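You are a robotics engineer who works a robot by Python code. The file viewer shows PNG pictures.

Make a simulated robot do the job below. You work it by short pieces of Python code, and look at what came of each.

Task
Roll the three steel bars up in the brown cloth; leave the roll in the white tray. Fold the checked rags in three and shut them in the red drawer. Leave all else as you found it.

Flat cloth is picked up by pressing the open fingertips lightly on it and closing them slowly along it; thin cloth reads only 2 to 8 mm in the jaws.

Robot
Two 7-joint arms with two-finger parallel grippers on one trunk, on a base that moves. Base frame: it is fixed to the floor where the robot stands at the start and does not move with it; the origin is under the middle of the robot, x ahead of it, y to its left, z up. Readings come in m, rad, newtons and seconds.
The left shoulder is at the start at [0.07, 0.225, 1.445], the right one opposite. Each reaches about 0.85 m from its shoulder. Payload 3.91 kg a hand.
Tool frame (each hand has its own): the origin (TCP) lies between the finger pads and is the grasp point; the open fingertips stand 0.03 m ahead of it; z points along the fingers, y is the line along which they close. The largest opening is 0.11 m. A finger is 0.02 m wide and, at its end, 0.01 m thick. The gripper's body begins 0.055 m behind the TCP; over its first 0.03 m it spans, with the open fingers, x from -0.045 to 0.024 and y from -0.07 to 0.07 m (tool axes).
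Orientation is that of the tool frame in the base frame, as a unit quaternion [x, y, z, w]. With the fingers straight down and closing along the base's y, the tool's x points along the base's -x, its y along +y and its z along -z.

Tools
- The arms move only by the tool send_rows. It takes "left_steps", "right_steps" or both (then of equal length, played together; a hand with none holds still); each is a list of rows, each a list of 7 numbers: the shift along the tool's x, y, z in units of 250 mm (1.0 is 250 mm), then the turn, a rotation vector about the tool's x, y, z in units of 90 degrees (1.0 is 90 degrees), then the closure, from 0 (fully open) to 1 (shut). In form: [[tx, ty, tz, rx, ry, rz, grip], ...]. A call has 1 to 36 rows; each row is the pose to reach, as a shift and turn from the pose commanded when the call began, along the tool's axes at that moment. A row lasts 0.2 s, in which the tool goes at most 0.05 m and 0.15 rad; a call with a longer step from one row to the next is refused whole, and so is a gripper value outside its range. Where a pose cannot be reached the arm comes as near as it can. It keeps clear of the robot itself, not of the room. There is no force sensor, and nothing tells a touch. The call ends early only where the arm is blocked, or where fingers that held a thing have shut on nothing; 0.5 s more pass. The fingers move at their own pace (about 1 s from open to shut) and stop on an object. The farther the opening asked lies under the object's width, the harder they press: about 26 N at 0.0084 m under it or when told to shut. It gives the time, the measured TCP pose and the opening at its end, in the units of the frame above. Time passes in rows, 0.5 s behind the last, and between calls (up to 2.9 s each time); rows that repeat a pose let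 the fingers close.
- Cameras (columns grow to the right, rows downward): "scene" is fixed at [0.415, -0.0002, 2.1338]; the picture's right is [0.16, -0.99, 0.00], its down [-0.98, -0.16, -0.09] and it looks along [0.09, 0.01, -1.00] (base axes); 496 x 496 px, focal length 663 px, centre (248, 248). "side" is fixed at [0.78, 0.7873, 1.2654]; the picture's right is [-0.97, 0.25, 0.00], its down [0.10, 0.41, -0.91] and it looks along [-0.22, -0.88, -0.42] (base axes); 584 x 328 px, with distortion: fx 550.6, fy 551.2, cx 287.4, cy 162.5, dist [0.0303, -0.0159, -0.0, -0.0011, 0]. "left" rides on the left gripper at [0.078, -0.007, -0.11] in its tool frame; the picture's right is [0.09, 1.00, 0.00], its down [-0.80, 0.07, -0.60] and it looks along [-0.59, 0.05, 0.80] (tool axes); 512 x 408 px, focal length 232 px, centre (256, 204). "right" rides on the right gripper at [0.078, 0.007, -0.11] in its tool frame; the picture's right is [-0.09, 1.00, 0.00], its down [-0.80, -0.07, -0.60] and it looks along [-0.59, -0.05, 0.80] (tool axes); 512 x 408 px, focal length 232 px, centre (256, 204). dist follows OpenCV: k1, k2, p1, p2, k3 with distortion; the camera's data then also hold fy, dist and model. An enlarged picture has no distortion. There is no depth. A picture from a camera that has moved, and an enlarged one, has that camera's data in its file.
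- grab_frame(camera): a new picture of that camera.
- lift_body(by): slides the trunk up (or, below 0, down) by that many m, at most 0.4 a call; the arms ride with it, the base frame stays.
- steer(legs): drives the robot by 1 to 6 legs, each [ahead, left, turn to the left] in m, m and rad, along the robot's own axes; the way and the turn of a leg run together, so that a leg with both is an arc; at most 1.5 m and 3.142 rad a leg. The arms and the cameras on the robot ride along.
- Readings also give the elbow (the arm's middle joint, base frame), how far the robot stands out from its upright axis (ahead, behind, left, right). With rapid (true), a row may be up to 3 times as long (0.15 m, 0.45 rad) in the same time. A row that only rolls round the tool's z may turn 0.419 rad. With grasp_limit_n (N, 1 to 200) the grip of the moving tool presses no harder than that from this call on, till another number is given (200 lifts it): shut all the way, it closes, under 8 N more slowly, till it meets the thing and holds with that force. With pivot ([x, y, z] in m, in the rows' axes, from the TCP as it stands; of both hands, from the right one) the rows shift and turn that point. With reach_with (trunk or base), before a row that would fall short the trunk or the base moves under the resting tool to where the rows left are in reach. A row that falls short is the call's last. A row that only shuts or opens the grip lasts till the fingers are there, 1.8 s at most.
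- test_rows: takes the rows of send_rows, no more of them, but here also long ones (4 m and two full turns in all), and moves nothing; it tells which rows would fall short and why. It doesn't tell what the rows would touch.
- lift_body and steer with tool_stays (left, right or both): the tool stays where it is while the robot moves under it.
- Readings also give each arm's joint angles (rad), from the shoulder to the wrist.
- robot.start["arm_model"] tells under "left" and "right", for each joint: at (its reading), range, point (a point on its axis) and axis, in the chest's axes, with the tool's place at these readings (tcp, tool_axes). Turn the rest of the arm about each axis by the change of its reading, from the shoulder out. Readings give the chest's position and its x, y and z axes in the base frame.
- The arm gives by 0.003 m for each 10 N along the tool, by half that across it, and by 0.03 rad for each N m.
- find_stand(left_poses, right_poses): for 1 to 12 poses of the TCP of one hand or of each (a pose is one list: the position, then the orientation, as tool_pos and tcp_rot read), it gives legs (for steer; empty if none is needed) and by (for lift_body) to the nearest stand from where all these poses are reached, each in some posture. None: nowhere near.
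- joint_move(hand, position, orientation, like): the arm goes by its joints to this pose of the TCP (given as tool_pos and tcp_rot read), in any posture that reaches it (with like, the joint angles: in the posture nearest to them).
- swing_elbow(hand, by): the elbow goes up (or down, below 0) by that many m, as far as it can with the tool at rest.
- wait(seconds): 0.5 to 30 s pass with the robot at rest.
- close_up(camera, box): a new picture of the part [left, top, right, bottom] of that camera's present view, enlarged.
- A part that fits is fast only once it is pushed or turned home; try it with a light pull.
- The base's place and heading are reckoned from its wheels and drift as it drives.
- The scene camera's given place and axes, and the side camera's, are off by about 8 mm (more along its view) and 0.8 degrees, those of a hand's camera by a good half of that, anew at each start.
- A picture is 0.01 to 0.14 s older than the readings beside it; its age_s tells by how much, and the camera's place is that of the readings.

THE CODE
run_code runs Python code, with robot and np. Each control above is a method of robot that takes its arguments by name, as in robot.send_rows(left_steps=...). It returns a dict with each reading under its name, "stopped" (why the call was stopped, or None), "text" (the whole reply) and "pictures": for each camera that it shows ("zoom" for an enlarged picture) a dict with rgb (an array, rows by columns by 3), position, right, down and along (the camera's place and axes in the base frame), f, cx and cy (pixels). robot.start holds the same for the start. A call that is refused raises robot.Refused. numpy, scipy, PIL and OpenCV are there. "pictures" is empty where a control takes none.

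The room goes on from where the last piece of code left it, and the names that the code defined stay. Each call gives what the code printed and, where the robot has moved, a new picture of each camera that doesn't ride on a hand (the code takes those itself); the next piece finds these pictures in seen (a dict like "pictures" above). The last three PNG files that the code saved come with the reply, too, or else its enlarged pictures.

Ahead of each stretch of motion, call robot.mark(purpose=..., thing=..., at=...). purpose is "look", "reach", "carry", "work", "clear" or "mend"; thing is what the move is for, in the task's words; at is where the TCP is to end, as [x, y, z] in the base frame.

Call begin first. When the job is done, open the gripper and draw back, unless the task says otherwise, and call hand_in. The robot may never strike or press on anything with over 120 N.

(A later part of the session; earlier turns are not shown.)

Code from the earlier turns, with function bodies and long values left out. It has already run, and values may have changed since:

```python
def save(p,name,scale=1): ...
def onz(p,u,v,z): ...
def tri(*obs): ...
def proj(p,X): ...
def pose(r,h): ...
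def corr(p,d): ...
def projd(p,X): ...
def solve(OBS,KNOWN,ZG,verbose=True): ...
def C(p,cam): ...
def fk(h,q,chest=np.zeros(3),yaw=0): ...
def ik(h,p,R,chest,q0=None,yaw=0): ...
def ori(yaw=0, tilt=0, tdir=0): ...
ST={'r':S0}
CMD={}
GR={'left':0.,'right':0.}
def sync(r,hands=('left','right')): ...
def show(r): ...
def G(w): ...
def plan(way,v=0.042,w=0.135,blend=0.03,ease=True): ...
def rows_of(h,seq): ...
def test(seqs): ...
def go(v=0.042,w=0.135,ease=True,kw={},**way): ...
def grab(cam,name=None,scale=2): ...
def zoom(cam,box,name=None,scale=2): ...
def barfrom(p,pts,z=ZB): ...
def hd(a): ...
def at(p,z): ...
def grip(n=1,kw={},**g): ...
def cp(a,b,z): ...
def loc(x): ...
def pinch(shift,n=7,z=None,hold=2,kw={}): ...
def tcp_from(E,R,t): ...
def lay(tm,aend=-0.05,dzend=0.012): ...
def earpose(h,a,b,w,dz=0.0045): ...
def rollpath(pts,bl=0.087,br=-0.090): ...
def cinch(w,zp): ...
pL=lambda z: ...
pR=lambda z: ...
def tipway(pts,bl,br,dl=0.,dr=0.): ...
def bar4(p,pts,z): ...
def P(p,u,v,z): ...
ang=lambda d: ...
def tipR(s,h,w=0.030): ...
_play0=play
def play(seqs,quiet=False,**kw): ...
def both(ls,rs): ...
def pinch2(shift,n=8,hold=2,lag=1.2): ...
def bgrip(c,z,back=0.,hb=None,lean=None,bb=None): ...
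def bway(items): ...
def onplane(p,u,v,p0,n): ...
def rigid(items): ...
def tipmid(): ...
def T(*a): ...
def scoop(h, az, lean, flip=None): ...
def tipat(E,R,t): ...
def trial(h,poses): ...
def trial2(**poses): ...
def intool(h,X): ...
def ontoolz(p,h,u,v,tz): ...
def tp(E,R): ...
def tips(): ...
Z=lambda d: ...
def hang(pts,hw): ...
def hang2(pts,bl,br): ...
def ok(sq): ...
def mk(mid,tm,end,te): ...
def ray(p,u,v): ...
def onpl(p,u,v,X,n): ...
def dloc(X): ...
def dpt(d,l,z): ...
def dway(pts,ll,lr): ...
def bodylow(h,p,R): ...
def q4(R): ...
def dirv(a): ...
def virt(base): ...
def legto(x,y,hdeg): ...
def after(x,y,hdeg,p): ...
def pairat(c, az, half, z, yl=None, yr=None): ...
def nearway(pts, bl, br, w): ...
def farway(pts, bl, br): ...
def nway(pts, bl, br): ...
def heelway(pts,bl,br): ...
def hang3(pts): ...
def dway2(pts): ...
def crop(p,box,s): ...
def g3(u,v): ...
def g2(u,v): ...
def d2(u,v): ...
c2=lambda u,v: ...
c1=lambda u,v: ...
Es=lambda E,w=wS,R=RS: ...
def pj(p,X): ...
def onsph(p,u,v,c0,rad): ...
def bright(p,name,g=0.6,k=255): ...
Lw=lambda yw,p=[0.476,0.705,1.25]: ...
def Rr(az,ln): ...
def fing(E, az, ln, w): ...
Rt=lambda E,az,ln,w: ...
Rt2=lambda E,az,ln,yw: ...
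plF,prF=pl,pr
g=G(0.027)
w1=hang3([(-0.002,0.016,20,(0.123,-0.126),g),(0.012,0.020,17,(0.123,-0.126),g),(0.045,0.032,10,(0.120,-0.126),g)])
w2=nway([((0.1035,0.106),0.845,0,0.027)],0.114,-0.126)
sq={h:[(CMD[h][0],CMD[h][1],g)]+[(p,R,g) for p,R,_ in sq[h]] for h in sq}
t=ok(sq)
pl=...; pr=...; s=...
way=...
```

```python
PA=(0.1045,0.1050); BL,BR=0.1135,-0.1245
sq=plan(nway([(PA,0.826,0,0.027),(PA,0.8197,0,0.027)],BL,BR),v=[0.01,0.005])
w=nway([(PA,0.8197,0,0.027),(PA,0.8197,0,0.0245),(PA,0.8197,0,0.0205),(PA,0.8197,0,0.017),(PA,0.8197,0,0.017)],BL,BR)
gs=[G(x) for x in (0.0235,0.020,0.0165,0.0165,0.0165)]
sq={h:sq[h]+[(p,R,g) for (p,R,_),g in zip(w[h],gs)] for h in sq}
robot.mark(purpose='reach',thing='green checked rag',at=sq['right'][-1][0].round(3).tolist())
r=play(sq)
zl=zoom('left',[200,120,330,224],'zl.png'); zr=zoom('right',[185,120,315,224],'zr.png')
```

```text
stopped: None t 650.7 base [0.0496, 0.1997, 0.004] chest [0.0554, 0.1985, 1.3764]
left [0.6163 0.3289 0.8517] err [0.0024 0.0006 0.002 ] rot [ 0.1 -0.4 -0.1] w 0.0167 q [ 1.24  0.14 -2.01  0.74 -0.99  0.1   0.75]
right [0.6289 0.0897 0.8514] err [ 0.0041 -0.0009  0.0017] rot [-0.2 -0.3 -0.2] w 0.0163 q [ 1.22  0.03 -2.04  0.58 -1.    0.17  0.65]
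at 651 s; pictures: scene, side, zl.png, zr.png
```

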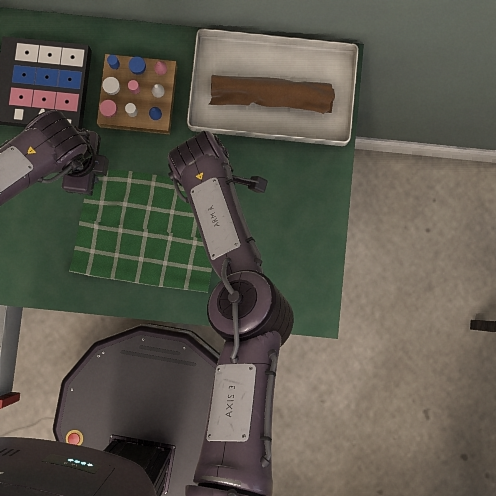

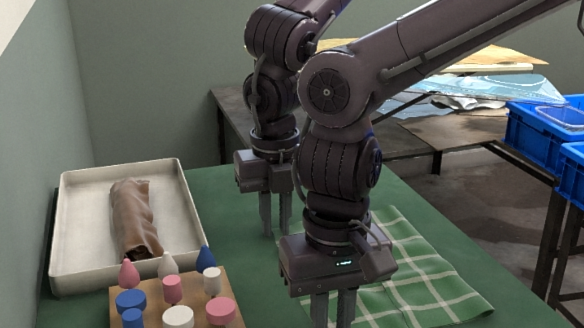

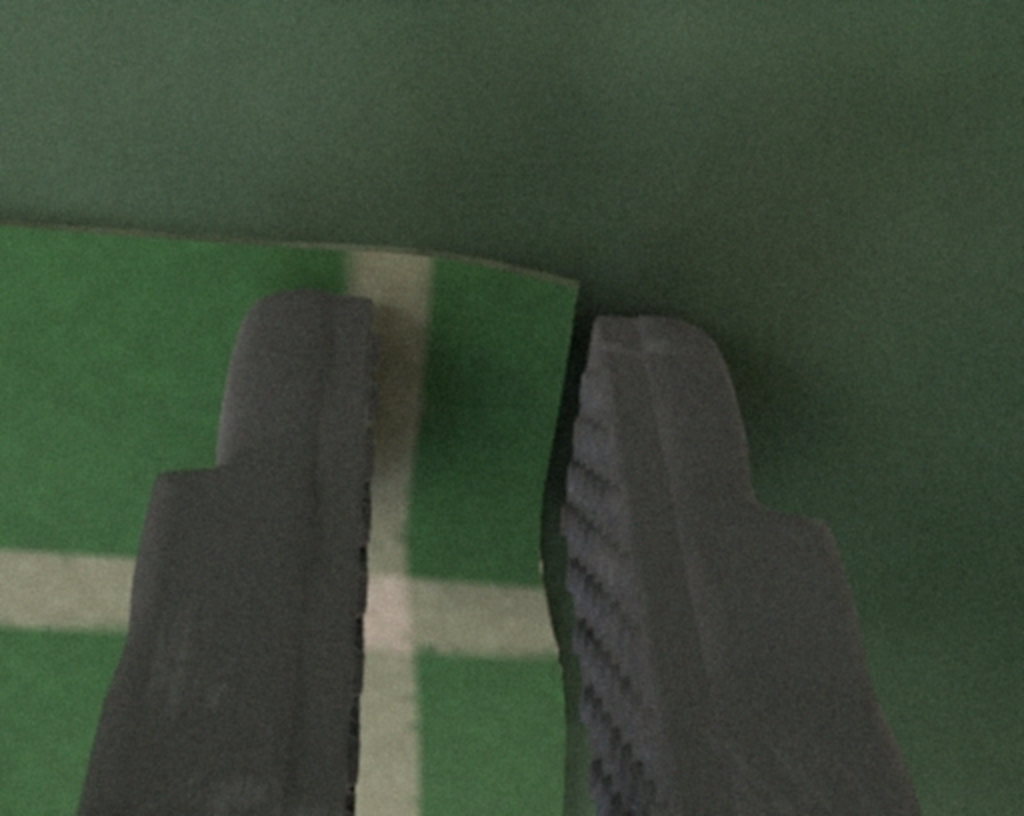

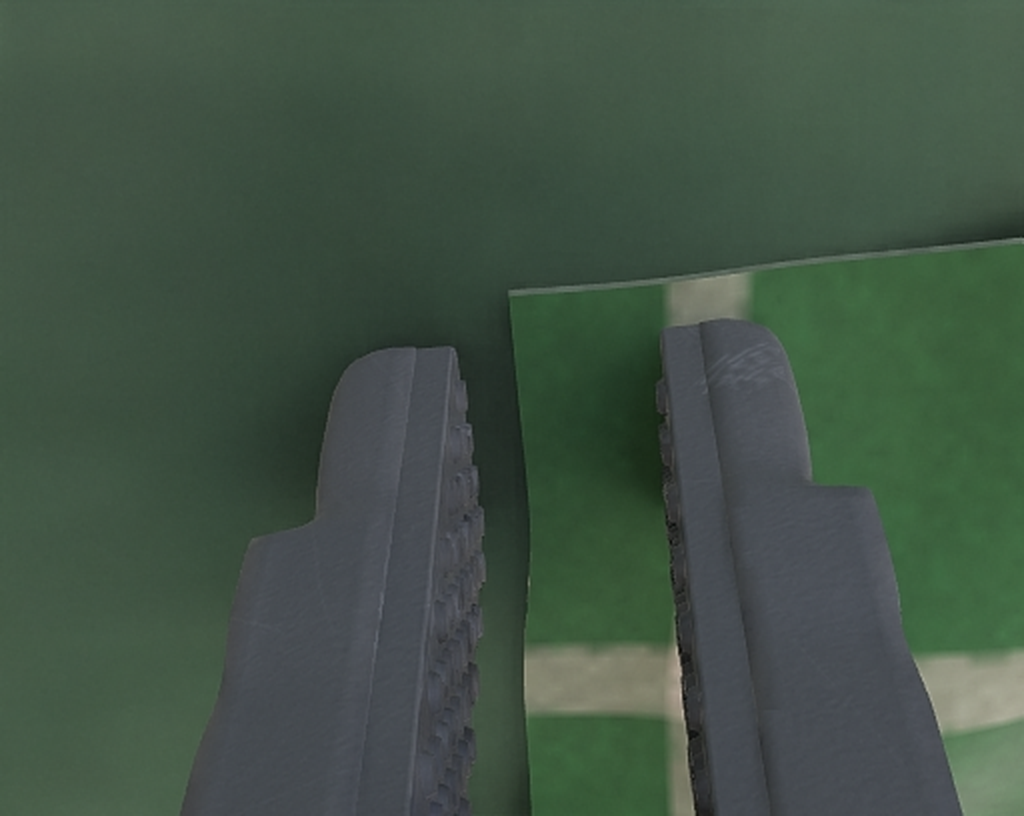

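```python
w=nway([(PA,0.8197,0,0.0135),(PA,0.8197,0,0.013),(PA,0.8199,-3,0.013),(PA,0.8204,-8,0.013),(PA,0.8211,-14,0.013),(PA,0.8211,-14,0.013)],BL,BR)
sq={h:[(p,R,G(0.0125)) for p,R,_ in w[h]] for h in w}
robot.mark(purpose='reach',thing='green checked rag',at=sq['right'][-1][0].round(3).tolist())
r=play(sq)
zl=zoom('left',[200,120,330,224],'zl.png'); zr=zoom('right',[185,120,315,224],'zr.png')
```

```text
clock: 652.5
left_tool_pos: [0.6063, 0.3281, 0.8546]
left_tcp_rot: [0.688, 0.717, 0.079, 0.074]
left_gripper_width: 0.0124
left_joint angles: [1.278, 0.316, -2.044, 1.124, -0.808, -0.199, 0.892]
left_elbow: [0.393, 0.501, 1.284]
right_tool_pos: [0.6183, 0.089, 0.8543]
right_tcp_rot: [0.718, -0.687, 0.077, -0.08]
right_gripper_width: 0.0122
right_joint angles: [1.265, 0.265, -2.033, 1.054, -0.801, -0.173, 0.803]
right_elbow: [0.398, -0.087, 1.28]
left joints allow a turn about the tool's z of: [4.189, -4.712]
right joints allow a turn about the tool's z of: [4.712, -4.189]
trunk travel left (down, up): [-0.872, 0.068]
robot x, y, heading: [0.0494, 0.1996, 0.004]
stands out: [0.61, 0.26, 0.38, 0.37]
chest position: [0.0552, 0.1983, 1.3768]
chest axes: [[1.0, 0.0037, -0.0049], [-0.0037, 1.0, -0.0001], [0.0049, 0.0001, 1.0]]
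stopped in row 5 (left hand): the held thing left the tool; the commanded pose is now the measured one
stopped: stopped in row 5 (left hand): the held thing left the tool; the commanded pose is now the measured one t 652.5 base [0.0494, 0.1996, 0.004] chest [0.0552, 0.1983, 1.3768]
left [0.6063 0.3281 0.8546] err [0.0018 0.0002 0.0028] rot [ 0.1  1.6 -0.1] w 0.0124 q [ 1.28  0.32 -2.04  1.12 -0.81 -0.2   0.89]
right [0.6183 0.089  0.8543] err [ 0.0029 -0.0012  0.0025] rot [-0.1  1.2  0. ] w 0.0122 q [ 1.26  0.26 -2.03  1.05 -0.8  -0.17  0.8 ]
Traceback (most recent call last):
  File "code302", line 4, in <module>
    r=play(sq)
  File "code82", line 4, in play
    if r['stopped']: raise RuntimeError('stopped: '+str(r['stopped']))
                     ^^^^^^^^^^^^^^^^^^^^^^^^^^^^^^^^^^^^^^^^^^^^^^^^^
RuntimeError: stopped: stopped in row 5 (left hand): the held thing left the tool; the commanded pose is now the measured one
at 653 s; pictures: scene, side
```

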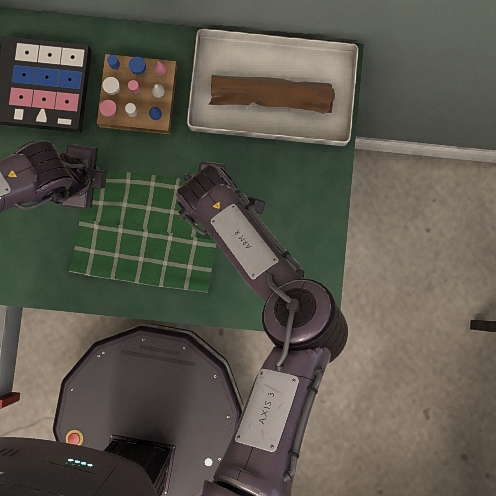

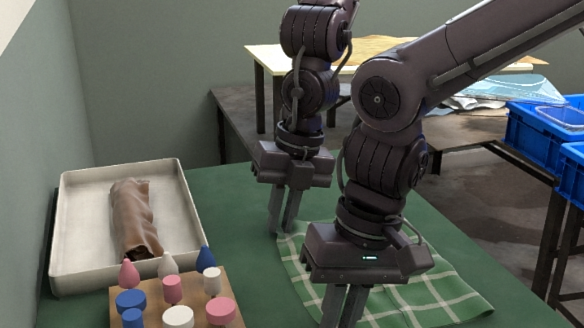

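```python
print({h:(CMD[h][0].round(4),GR[h]) for h in CMD})
zl=zoom('left',[200,120,330,224],'zl.png'); zr=zoom('right',[185,120,315,224],'zr.png'); zs=zoom('side',[230,190,380,328],'zs.png')
```

```text
{'left': (array([0.6063, 0.3281, 0.8546]), 0.8863636363636364), 'right': (array([0.6183, 0.089 , 0.8543]), 0.8863636363636364)}
at 653 s; pictures: zl.png, zr.png, zs.png
```

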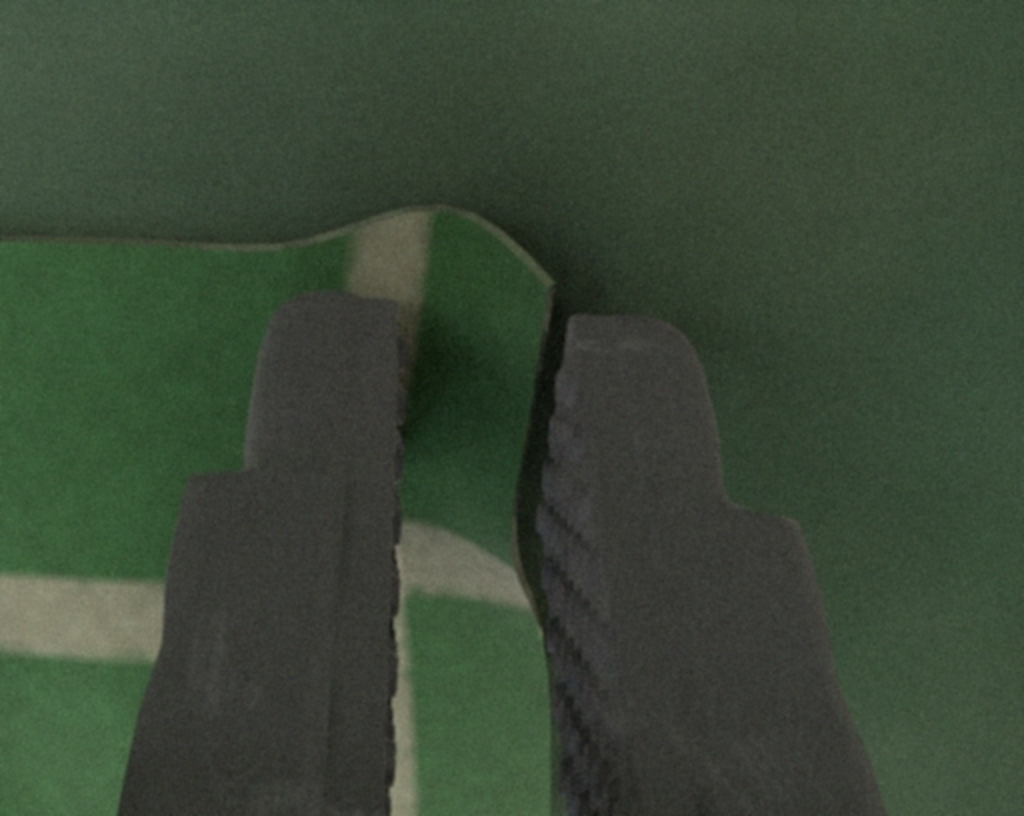

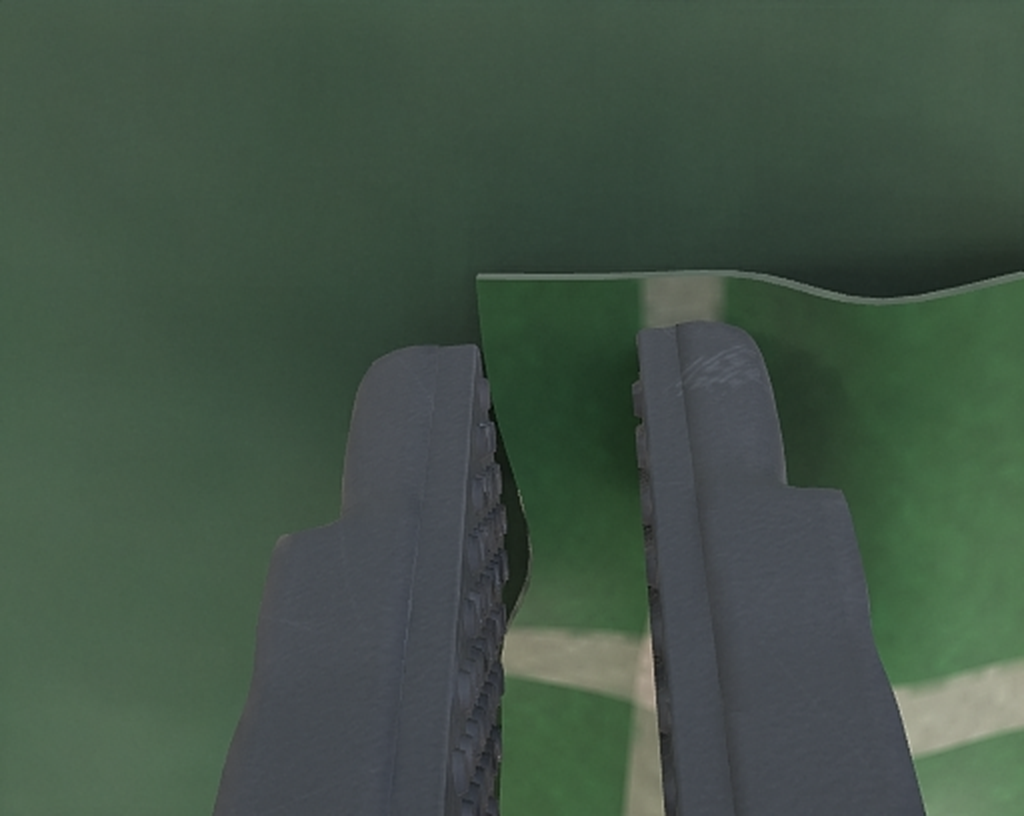

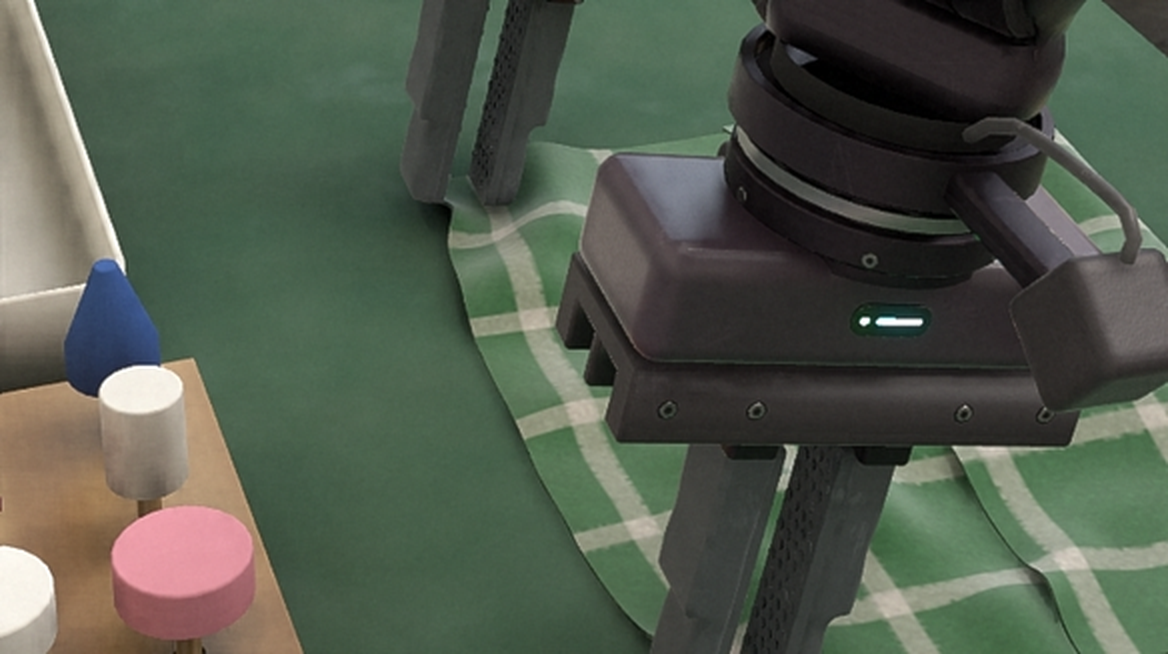

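```python
HE={}
for h,s_ in (('left',1),('right',-1)):
    p,R=CMD[h]; HE[h]=loc(p+R.apply([0,-s_*(0.0062+0.010),0.03])); print(h,HE[h].round(4), loc(p+R.apply([0,s_*0.0062,0.03])).round(4))
HA=(HE['left'][0]-0.0005,HE['right'][0]-0.001)
w=heelway([(HA,0.8197,-15,0.0125),(HA,0.8193,-21,0.0125),(HA,0.8190,-28,0.0125),(HA,0.8188,-35,0.0125),(HA,0.8187,-42,0.0125),(HA,0.8187,-47,0.0125),(HA,0.8187,-47,0.0125)],HE['left'][1]-0.0005,HE['right'][1]+0.0005)
sq={h:[(p,R,G(0.0125)) for p,R,_ in w[h]] for h in w}
t=ok(sq); print(t)
if t.startswith('ok'):
    robot.mark(purpose='reach',thing='green checked rag',at=sq['right'][-1][0].round(3).tolist())
    r=_play0(sq)
    zl=zoom('left',[200,120,330,224],'zl.png'); zr=zoom('right',[185,120,315,224],'zr.png'); zs=zoom('side',[230,190,380,328],'zs.png')
```

```text
left [0.096  0.1137 0.8218] [0.1179 0.1137 0.8266]
right [ 0.0977 -0.1258  0.8215] [ 0.1196 -0.1258  0.8264]
ok 7
stopped: None t 654.1 base [0.0495, 0.1996, 0.004] chest [0.0522, 0.1979, 1.3771]
left [0.5857 0.3269 0.8535] err [0.0001 0.0001 0.0025] rot [-0.1 -0.6  0.2] w 0.0116 q [ 1.19  0.44 -2.27  1.45 -0.05 -0.92  0.7 ]
right [0.5976 0.0882 0.8533] err [ 0.0003 -0.0004  0.0023] rot [ 0.  -0.4 -0.3] w 0.0116 q [ 1.19  0.41 -2.27  1.41 -0.01 -0.85  0.62]
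at 654 s; pictures: scene, side, zl.png, zr.png, zs.png
```

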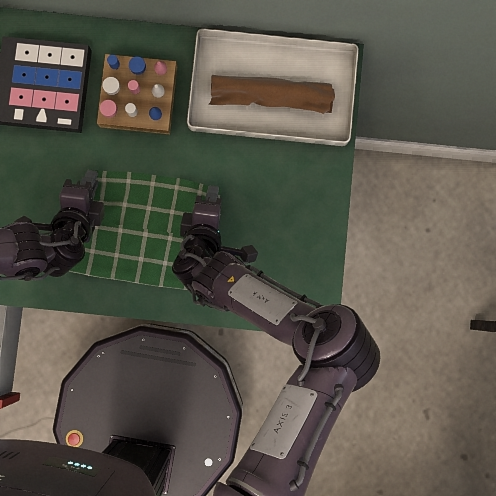

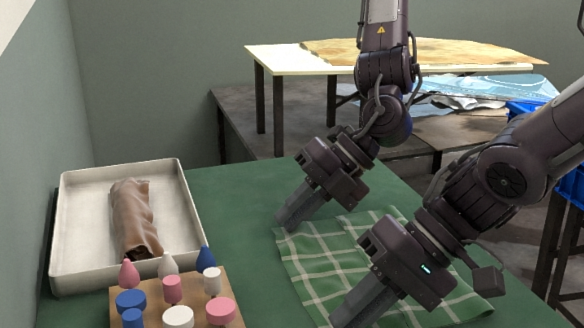

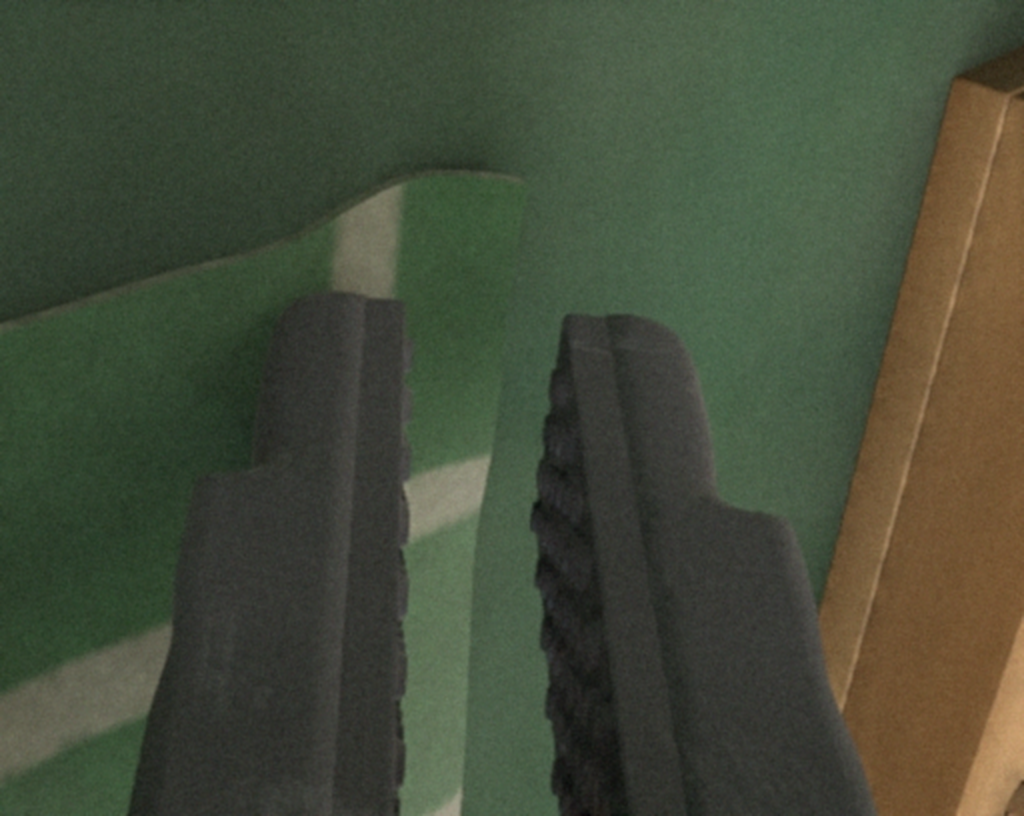

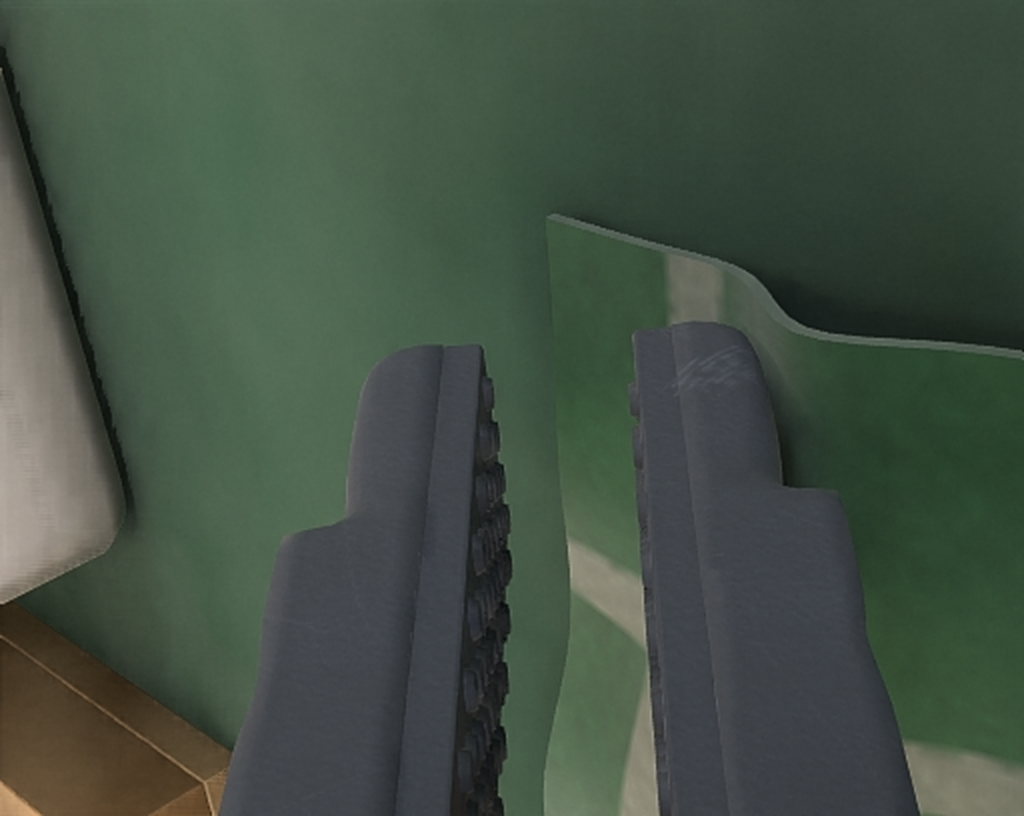

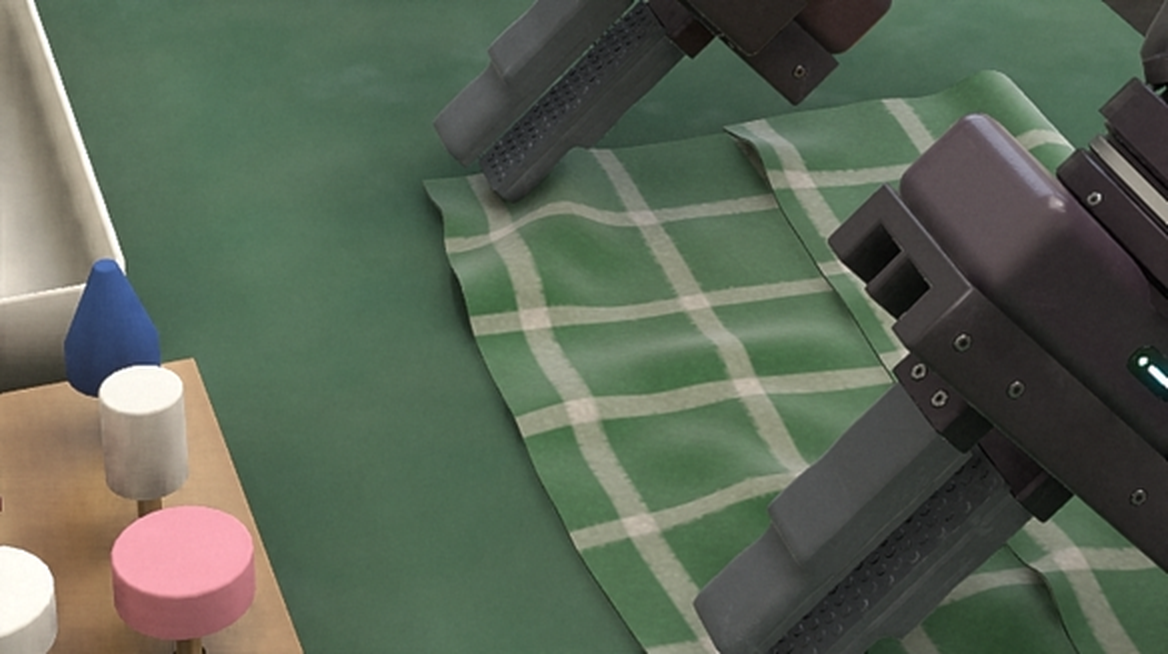

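```python
print(loc(P(zl,527,180,0.8215)).round(4),loc(P(zr,549,215,0.8215)).round(4))
w1=heelway([(HA,0.827,-40,0.020)],0.1135,-0.1255)
w2=nway([((0.101,0.101),0.828,0,0.027)],0.1135,-0.1255)
sq=plan({h:w1[h]+w2[h] for h in w1},v=0.01,w=0.14)
t=ok(sq); print(t)
if t.startswith('ok'):
    robot.mark(purpose='mend',thing='green checked rag',at=sq['right'][-1][0].round(3).tolist())
    r=play(sq)
    zl=zoom('left',[200,120,330,224],'zl.png'); zr=zoom('right',[185,120,315,224],'zr.png'); zs=zoom('side',[230,190,380,328],'zs.png')
```

```text
[0.1255 0.1244 0.8215] [ 0.1224 -0.1388  0.8215]
ok 9
stopped: None t 657.1 base [0.0495, 0.1996, 0.004] chest [0.0559, 0.1984, 1.377]
left [0.6169 0.3282 0.8568] err [ 0.0015 -0.0002 -0.0012] rot [ 0.  -0.2 -0.1] w 0.0258 q [ 1.19  0.16 -1.83  0.71 -1.07 -0.02  0.64]
right [0.6266 0.0894 0.8573] err [ 0.0007 -0.0002 -0.0007] rot [0.2 0.  0. ] w 0.0264 q [ 1.19  0.07 -1.88  0.59 -1.07  0.05  0.55]
at 657 s; pictures: scene, side, zl.png, zr.png, zs.png
```

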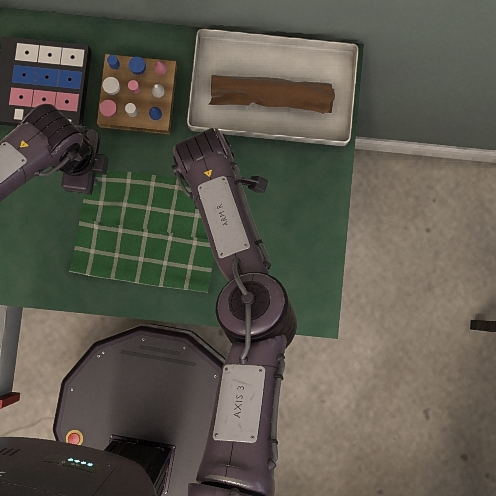

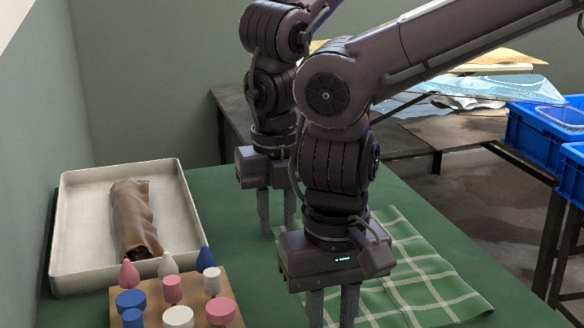

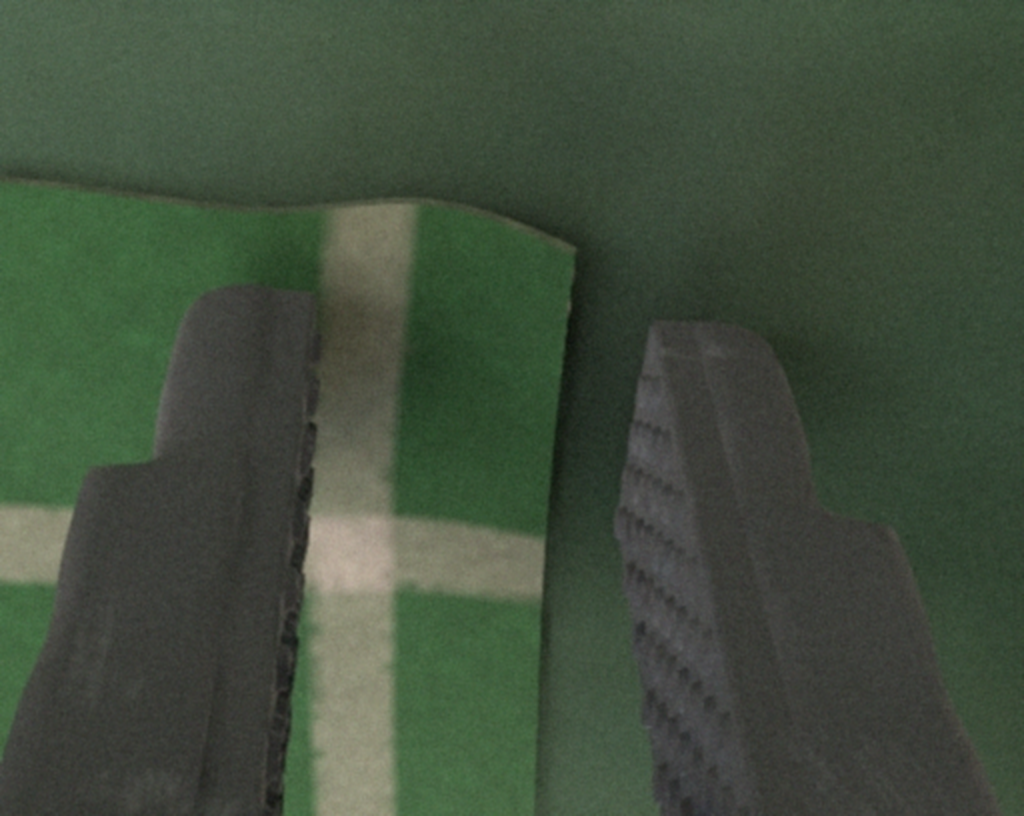

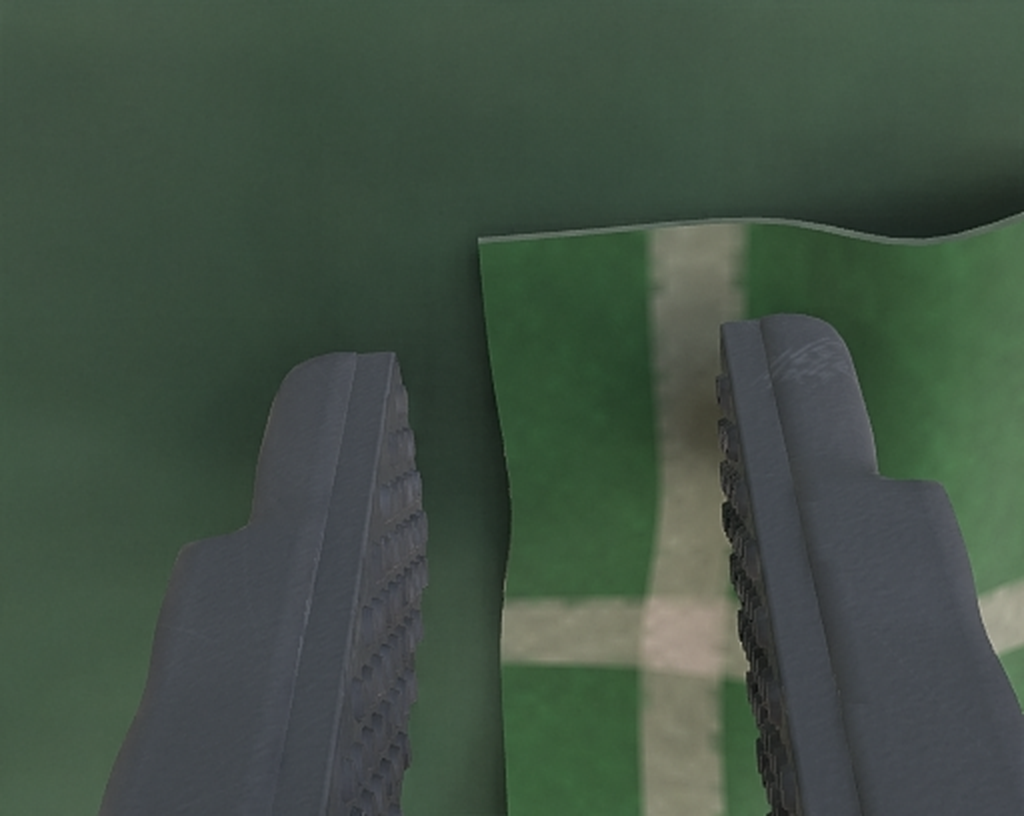

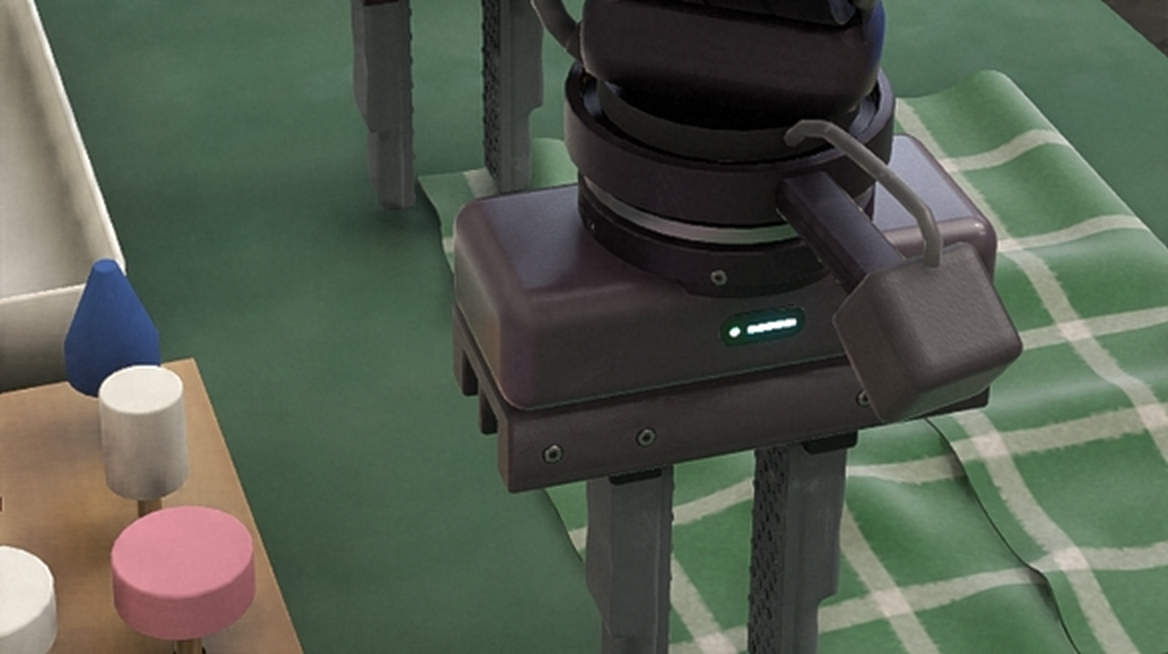

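```python
for u,v in ((576,248),(566,340),(556,450),(548,530)): print('L',loc(P(zl,u,v,0.8215)).round(4))
for u,v in ((479,238),(486,330),(503,450),(511,510)): print('R',loc(P(zr,u,v,0.8215)).round(4))
for h,s_,z_,uv in (('left',1,zl,((315,293),(652,322))),('right',-1,zr,((722,322),(394,353)))):
    p,R=pose(ST['r'],h); wd=ST['r'][h+'_gripper_width']
    print(h,'model',[loc(p+R.apply([0.01,k*s_*wd/2,0.03])).round(4) for k in (-1,1)],'seen',[loc(P(z_,u,v,p[2]-0.03)).round(4) for u,v in uv])
```

```text
L [0.123  0.1257 0.8215]
L [0.1232 0.1174 0.8215]
L [0.1237 0.1068 0.8215]
L [0.124  0.0985 0.8215]
R [ 0.1208 -0.1422  0.8215]
R [ 0.1212 -0.1336  0.8215]
R [ 0.1211 -0.1214  0.8215]
R [ 0.1211 -0.1149  0.8215]
left model [array([0.1031, 0.1233, 0.8268]), array([0.1289, 0.1232, 0.8268])] seen [array([0.1022, 0.1224, 0.8268]), array([0.1293, 0.1222, 0.8268])]
right model [array([ 0.102 , -0.1357,  0.8273]), array([ 0.1284, -0.1357,  0.8273])] seen [array([ 0.1008, -0.1353,  0.8273]), array([ 0.1288, -0.135 ,  0.8273])]
at 657 s; pictures: none, as the robot has not moved
```

```python
PA=(0.1068,0.1046); BL,BR=0.1130,-0.1280
w=nway([(PA,0.827,0,0.0195),(PA,0.825,0,0.0195),(PA,0.8225,0,0.0195),(PA,0.8203,0,0.0195),(PA,0.8203,0,0.0195),(PA,0.8203,0,0.0145),(PA,0.8203,0,0.0145)],BL,BR)
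robot.mark(purpose='mend',thing='green checked rag',at=w['right'][-1][0].round(3).tolist())
r=_play0(w)
zl=zoom('left',[200,120,330,224],'zl.png'); zr=zoom('right',[185,120,315,224],'zr.png')
```

```text
stopped: None t 658.6 base [0.0495, 0.1997, 0.004] chest [0.0545, 0.1984, 1.3771]
left [0.6171 0.3281 0.8516] err [0.0021 0.0002 0.0013] rot [-0.2 -0.  -0.1] w 0.0146 q [ 1.18  0.14 -1.84  0.67 -1.06 -0.    0.62]
right [0.6245 0.0879 0.8514] err [0.0012 0.0009 0.0011] rot [0.2 0.  0. ] w 0.0145 q [ 1.18  0.06 -1.88  0.56 -1.06  0.06  0.54]
at 659 s; pictures: scene, side, zl.png, zr.png
```

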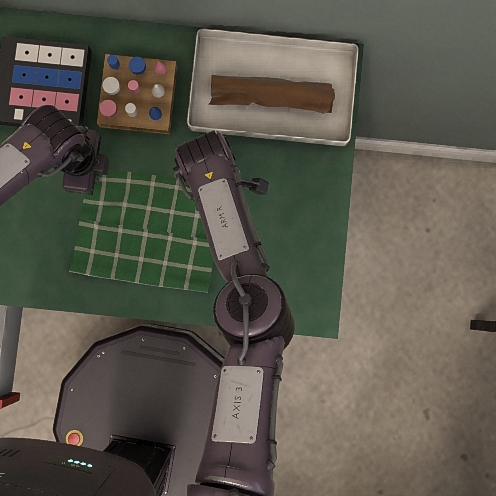

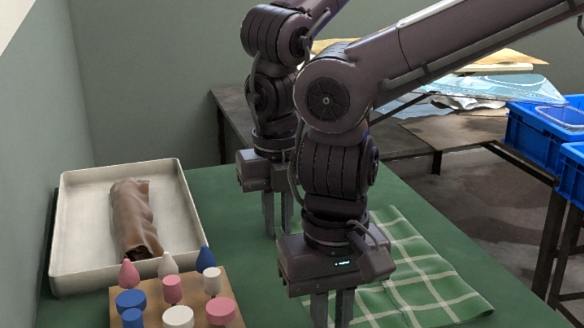

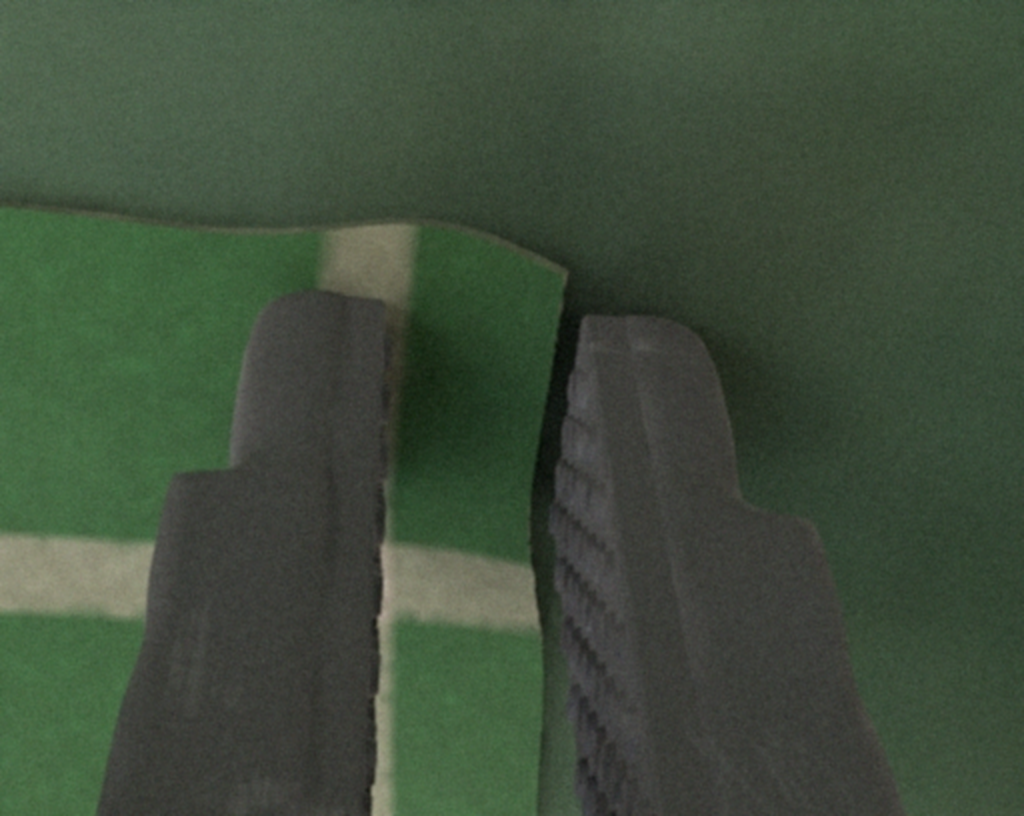

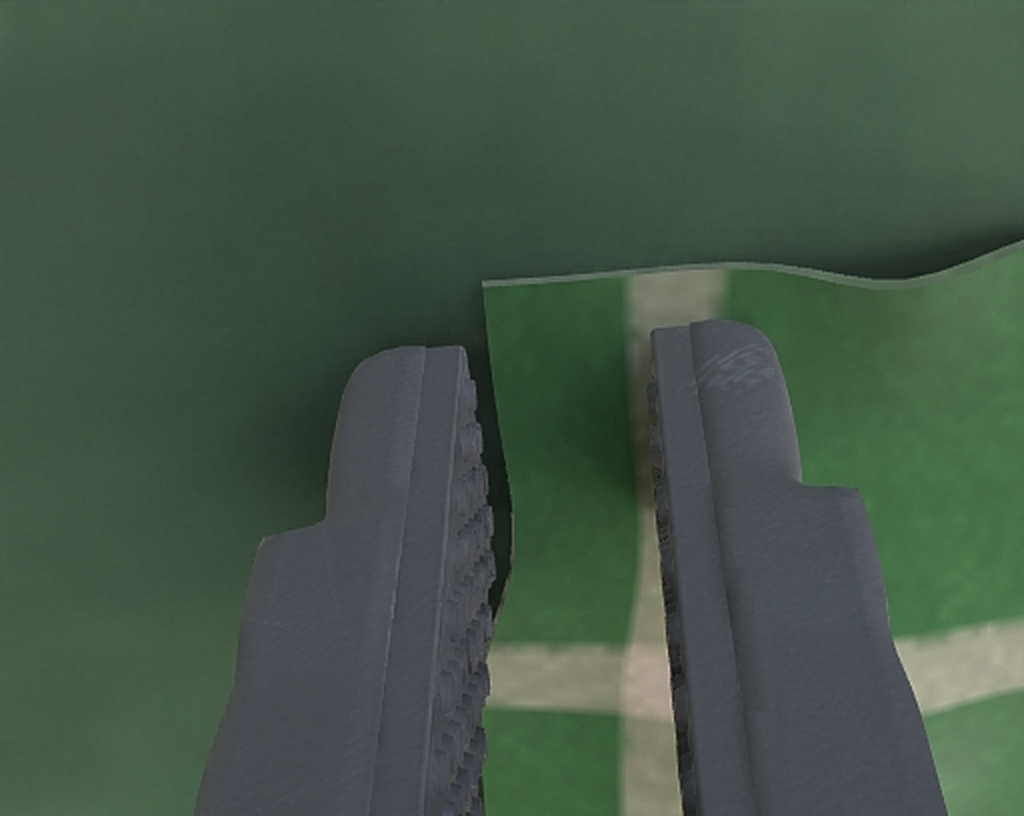

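```python
HA=(PA[0]-0.010+0.0005,PA[1]-0.010)
w=heelway([(HA,0.8200,-4,0.0145),(HA,0.8198,-9,0.0112),(HA,0.8198,-14,0.0112),(HA,0.8198,-20,0.008),(HA,0.8198,-26,0.008),(HA,0.8198,-32,0.0048),(HA,0.8198,-39,0.0048),(HA,0.8198,-46,0.0048),(HA,0.8198,-46,0.0048)],BL,BR)
t=ok(w); print(t)
if t.startswith('ok'):
    robot.mark(purpose='mend',thing='green checked rag',at=w['right'][-1][0].round(3).tolist())
    r=_play0(w)
    zl=zoom('left',[200,120,330,224],'zl.png'); zr=zoom('right',[185,120,315,224],'zr.png'); zs=zoom('side',[230,190,380,328],'zs.png')
```

```text
ok 9
stopped: None t 660.7 base [0.0495, 0.1996, 0.004] chest [0.0539, 0.1981, 1.3765]
left [0.5873 0.3261 0.8515] err [ 0.002  -0.0005  0.0019] rot [-0.3 -0.6  0.1] w 0.0049 q [ 1.17  0.46 -2.23  1.45 -0.05 -0.91  0.65]
right [0.5927 0.0858 0.8512] err [-0.0004  0.0001  0.0016] rot [ 0.3 -0.4 -0.4] w 0.0049 q [ 1.16  0.45 -2.23  1.44 -0.01 -0.85  0.57]
at 661 s; pictures: scene, side, zl.png, zr.png, zs.png
```

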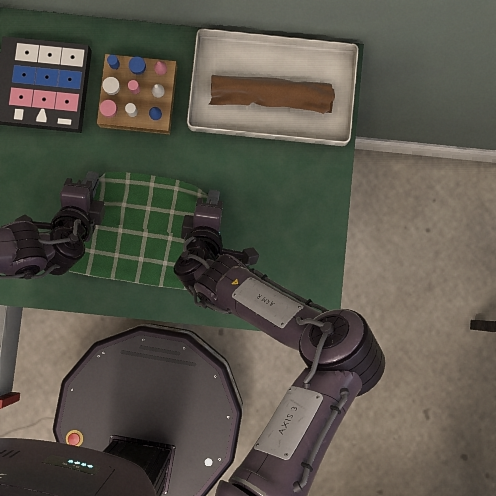

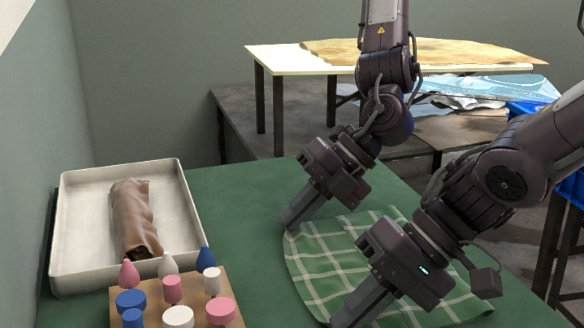

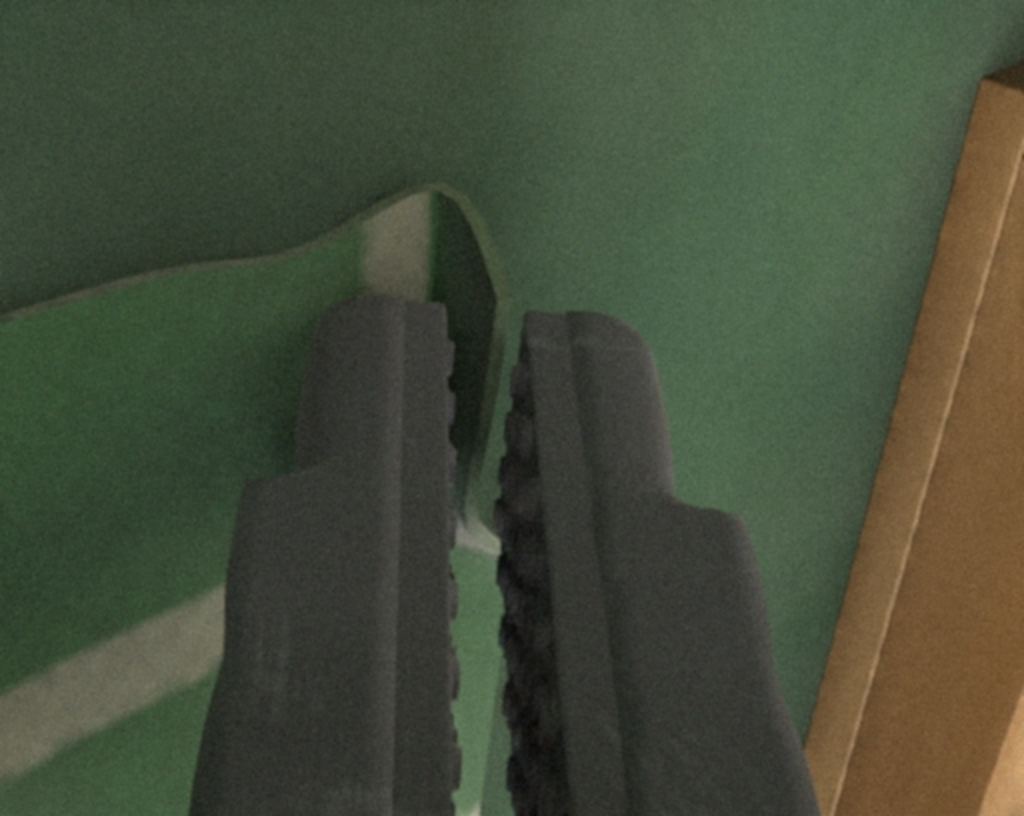

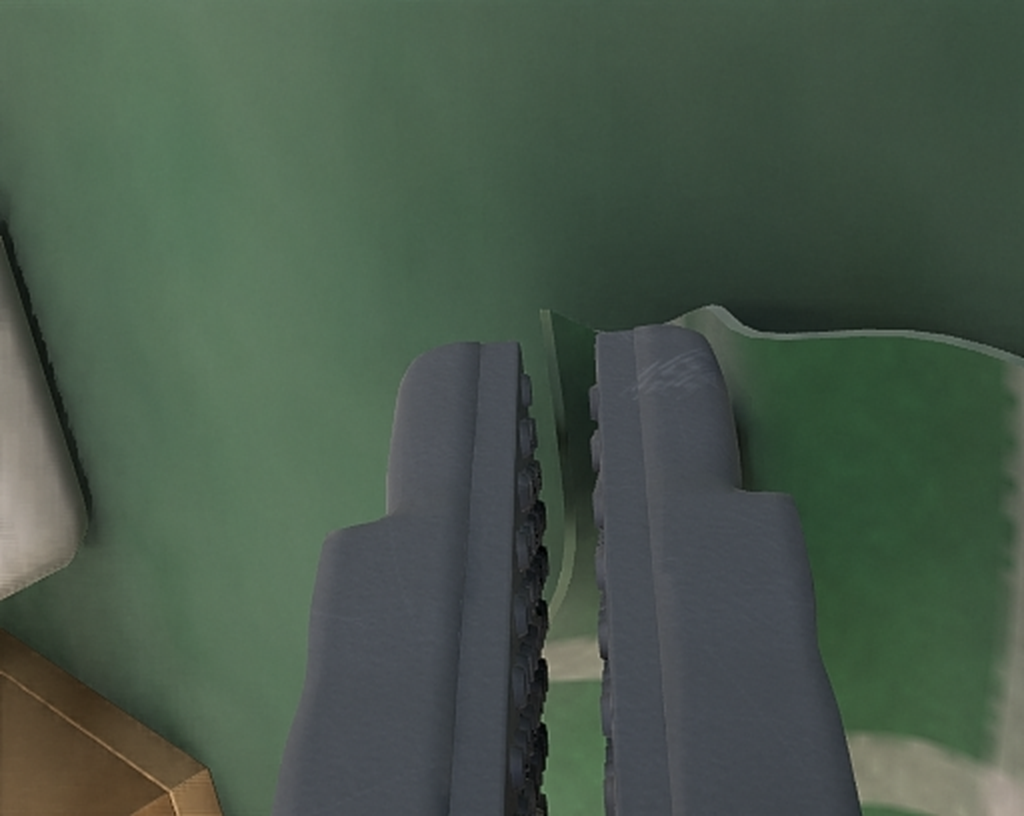

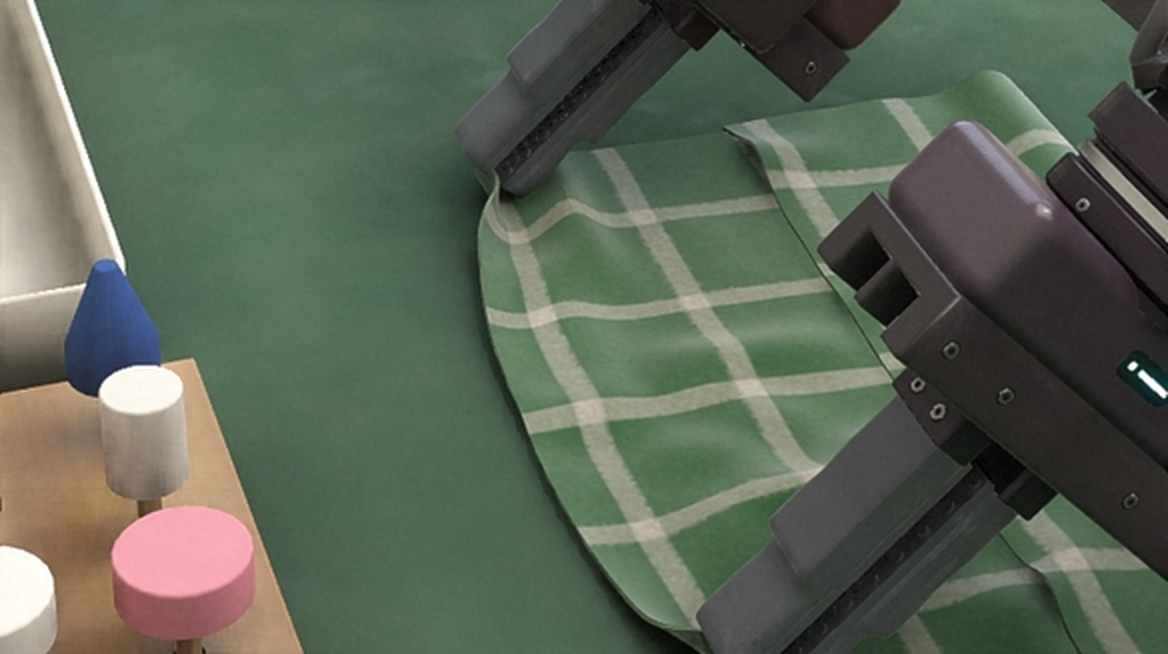

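```python
w=heelway([(HA,0.8203,-41,0.0048),(HA,0.8205,-35,0.0082),(HA,0.8205,-29,0.0082),(HA,0.8205,-23,0.0082),(HA,0.8205,-19,0.0082)],BL,BR)
robot.mark(purpose='mend',thing='green checked rag',at=w['right'][-1][0].round(3).tolist())
r=_play0(w)
zl=zoom('left',[200,120,330,224],'zl.png'); zr=zoom('right',[185,120,315,224],'zr.png'); zs=zoom('side',[230,190,380,328],'zs.png')
```

```text
stopped: None t 662.3 base [0.0495, 0.1996, 0.004] chest [0.0548, 0.1982, 1.3771]
left [0.6028 0.3271 0.8545] err [ 0.001  -0.0002  0.001 ] rot [-0.3 -0.6  0.3] w 0.0073 q [ 1.16  0.43 -1.86  1.23 -0.76 -0.46  0.76]
right [0.6088 0.0863 0.8542] err [-0.0009 -0.0001  0.0007] rot [ 0.  -0.3 -0. ] w 0.0077 q [ 1.17  0.39 -1.87  1.2  -0.75 -0.42  0.7 ]
at 662 s; pictures: scene, side, zl.png, zr.png, zs.png
```

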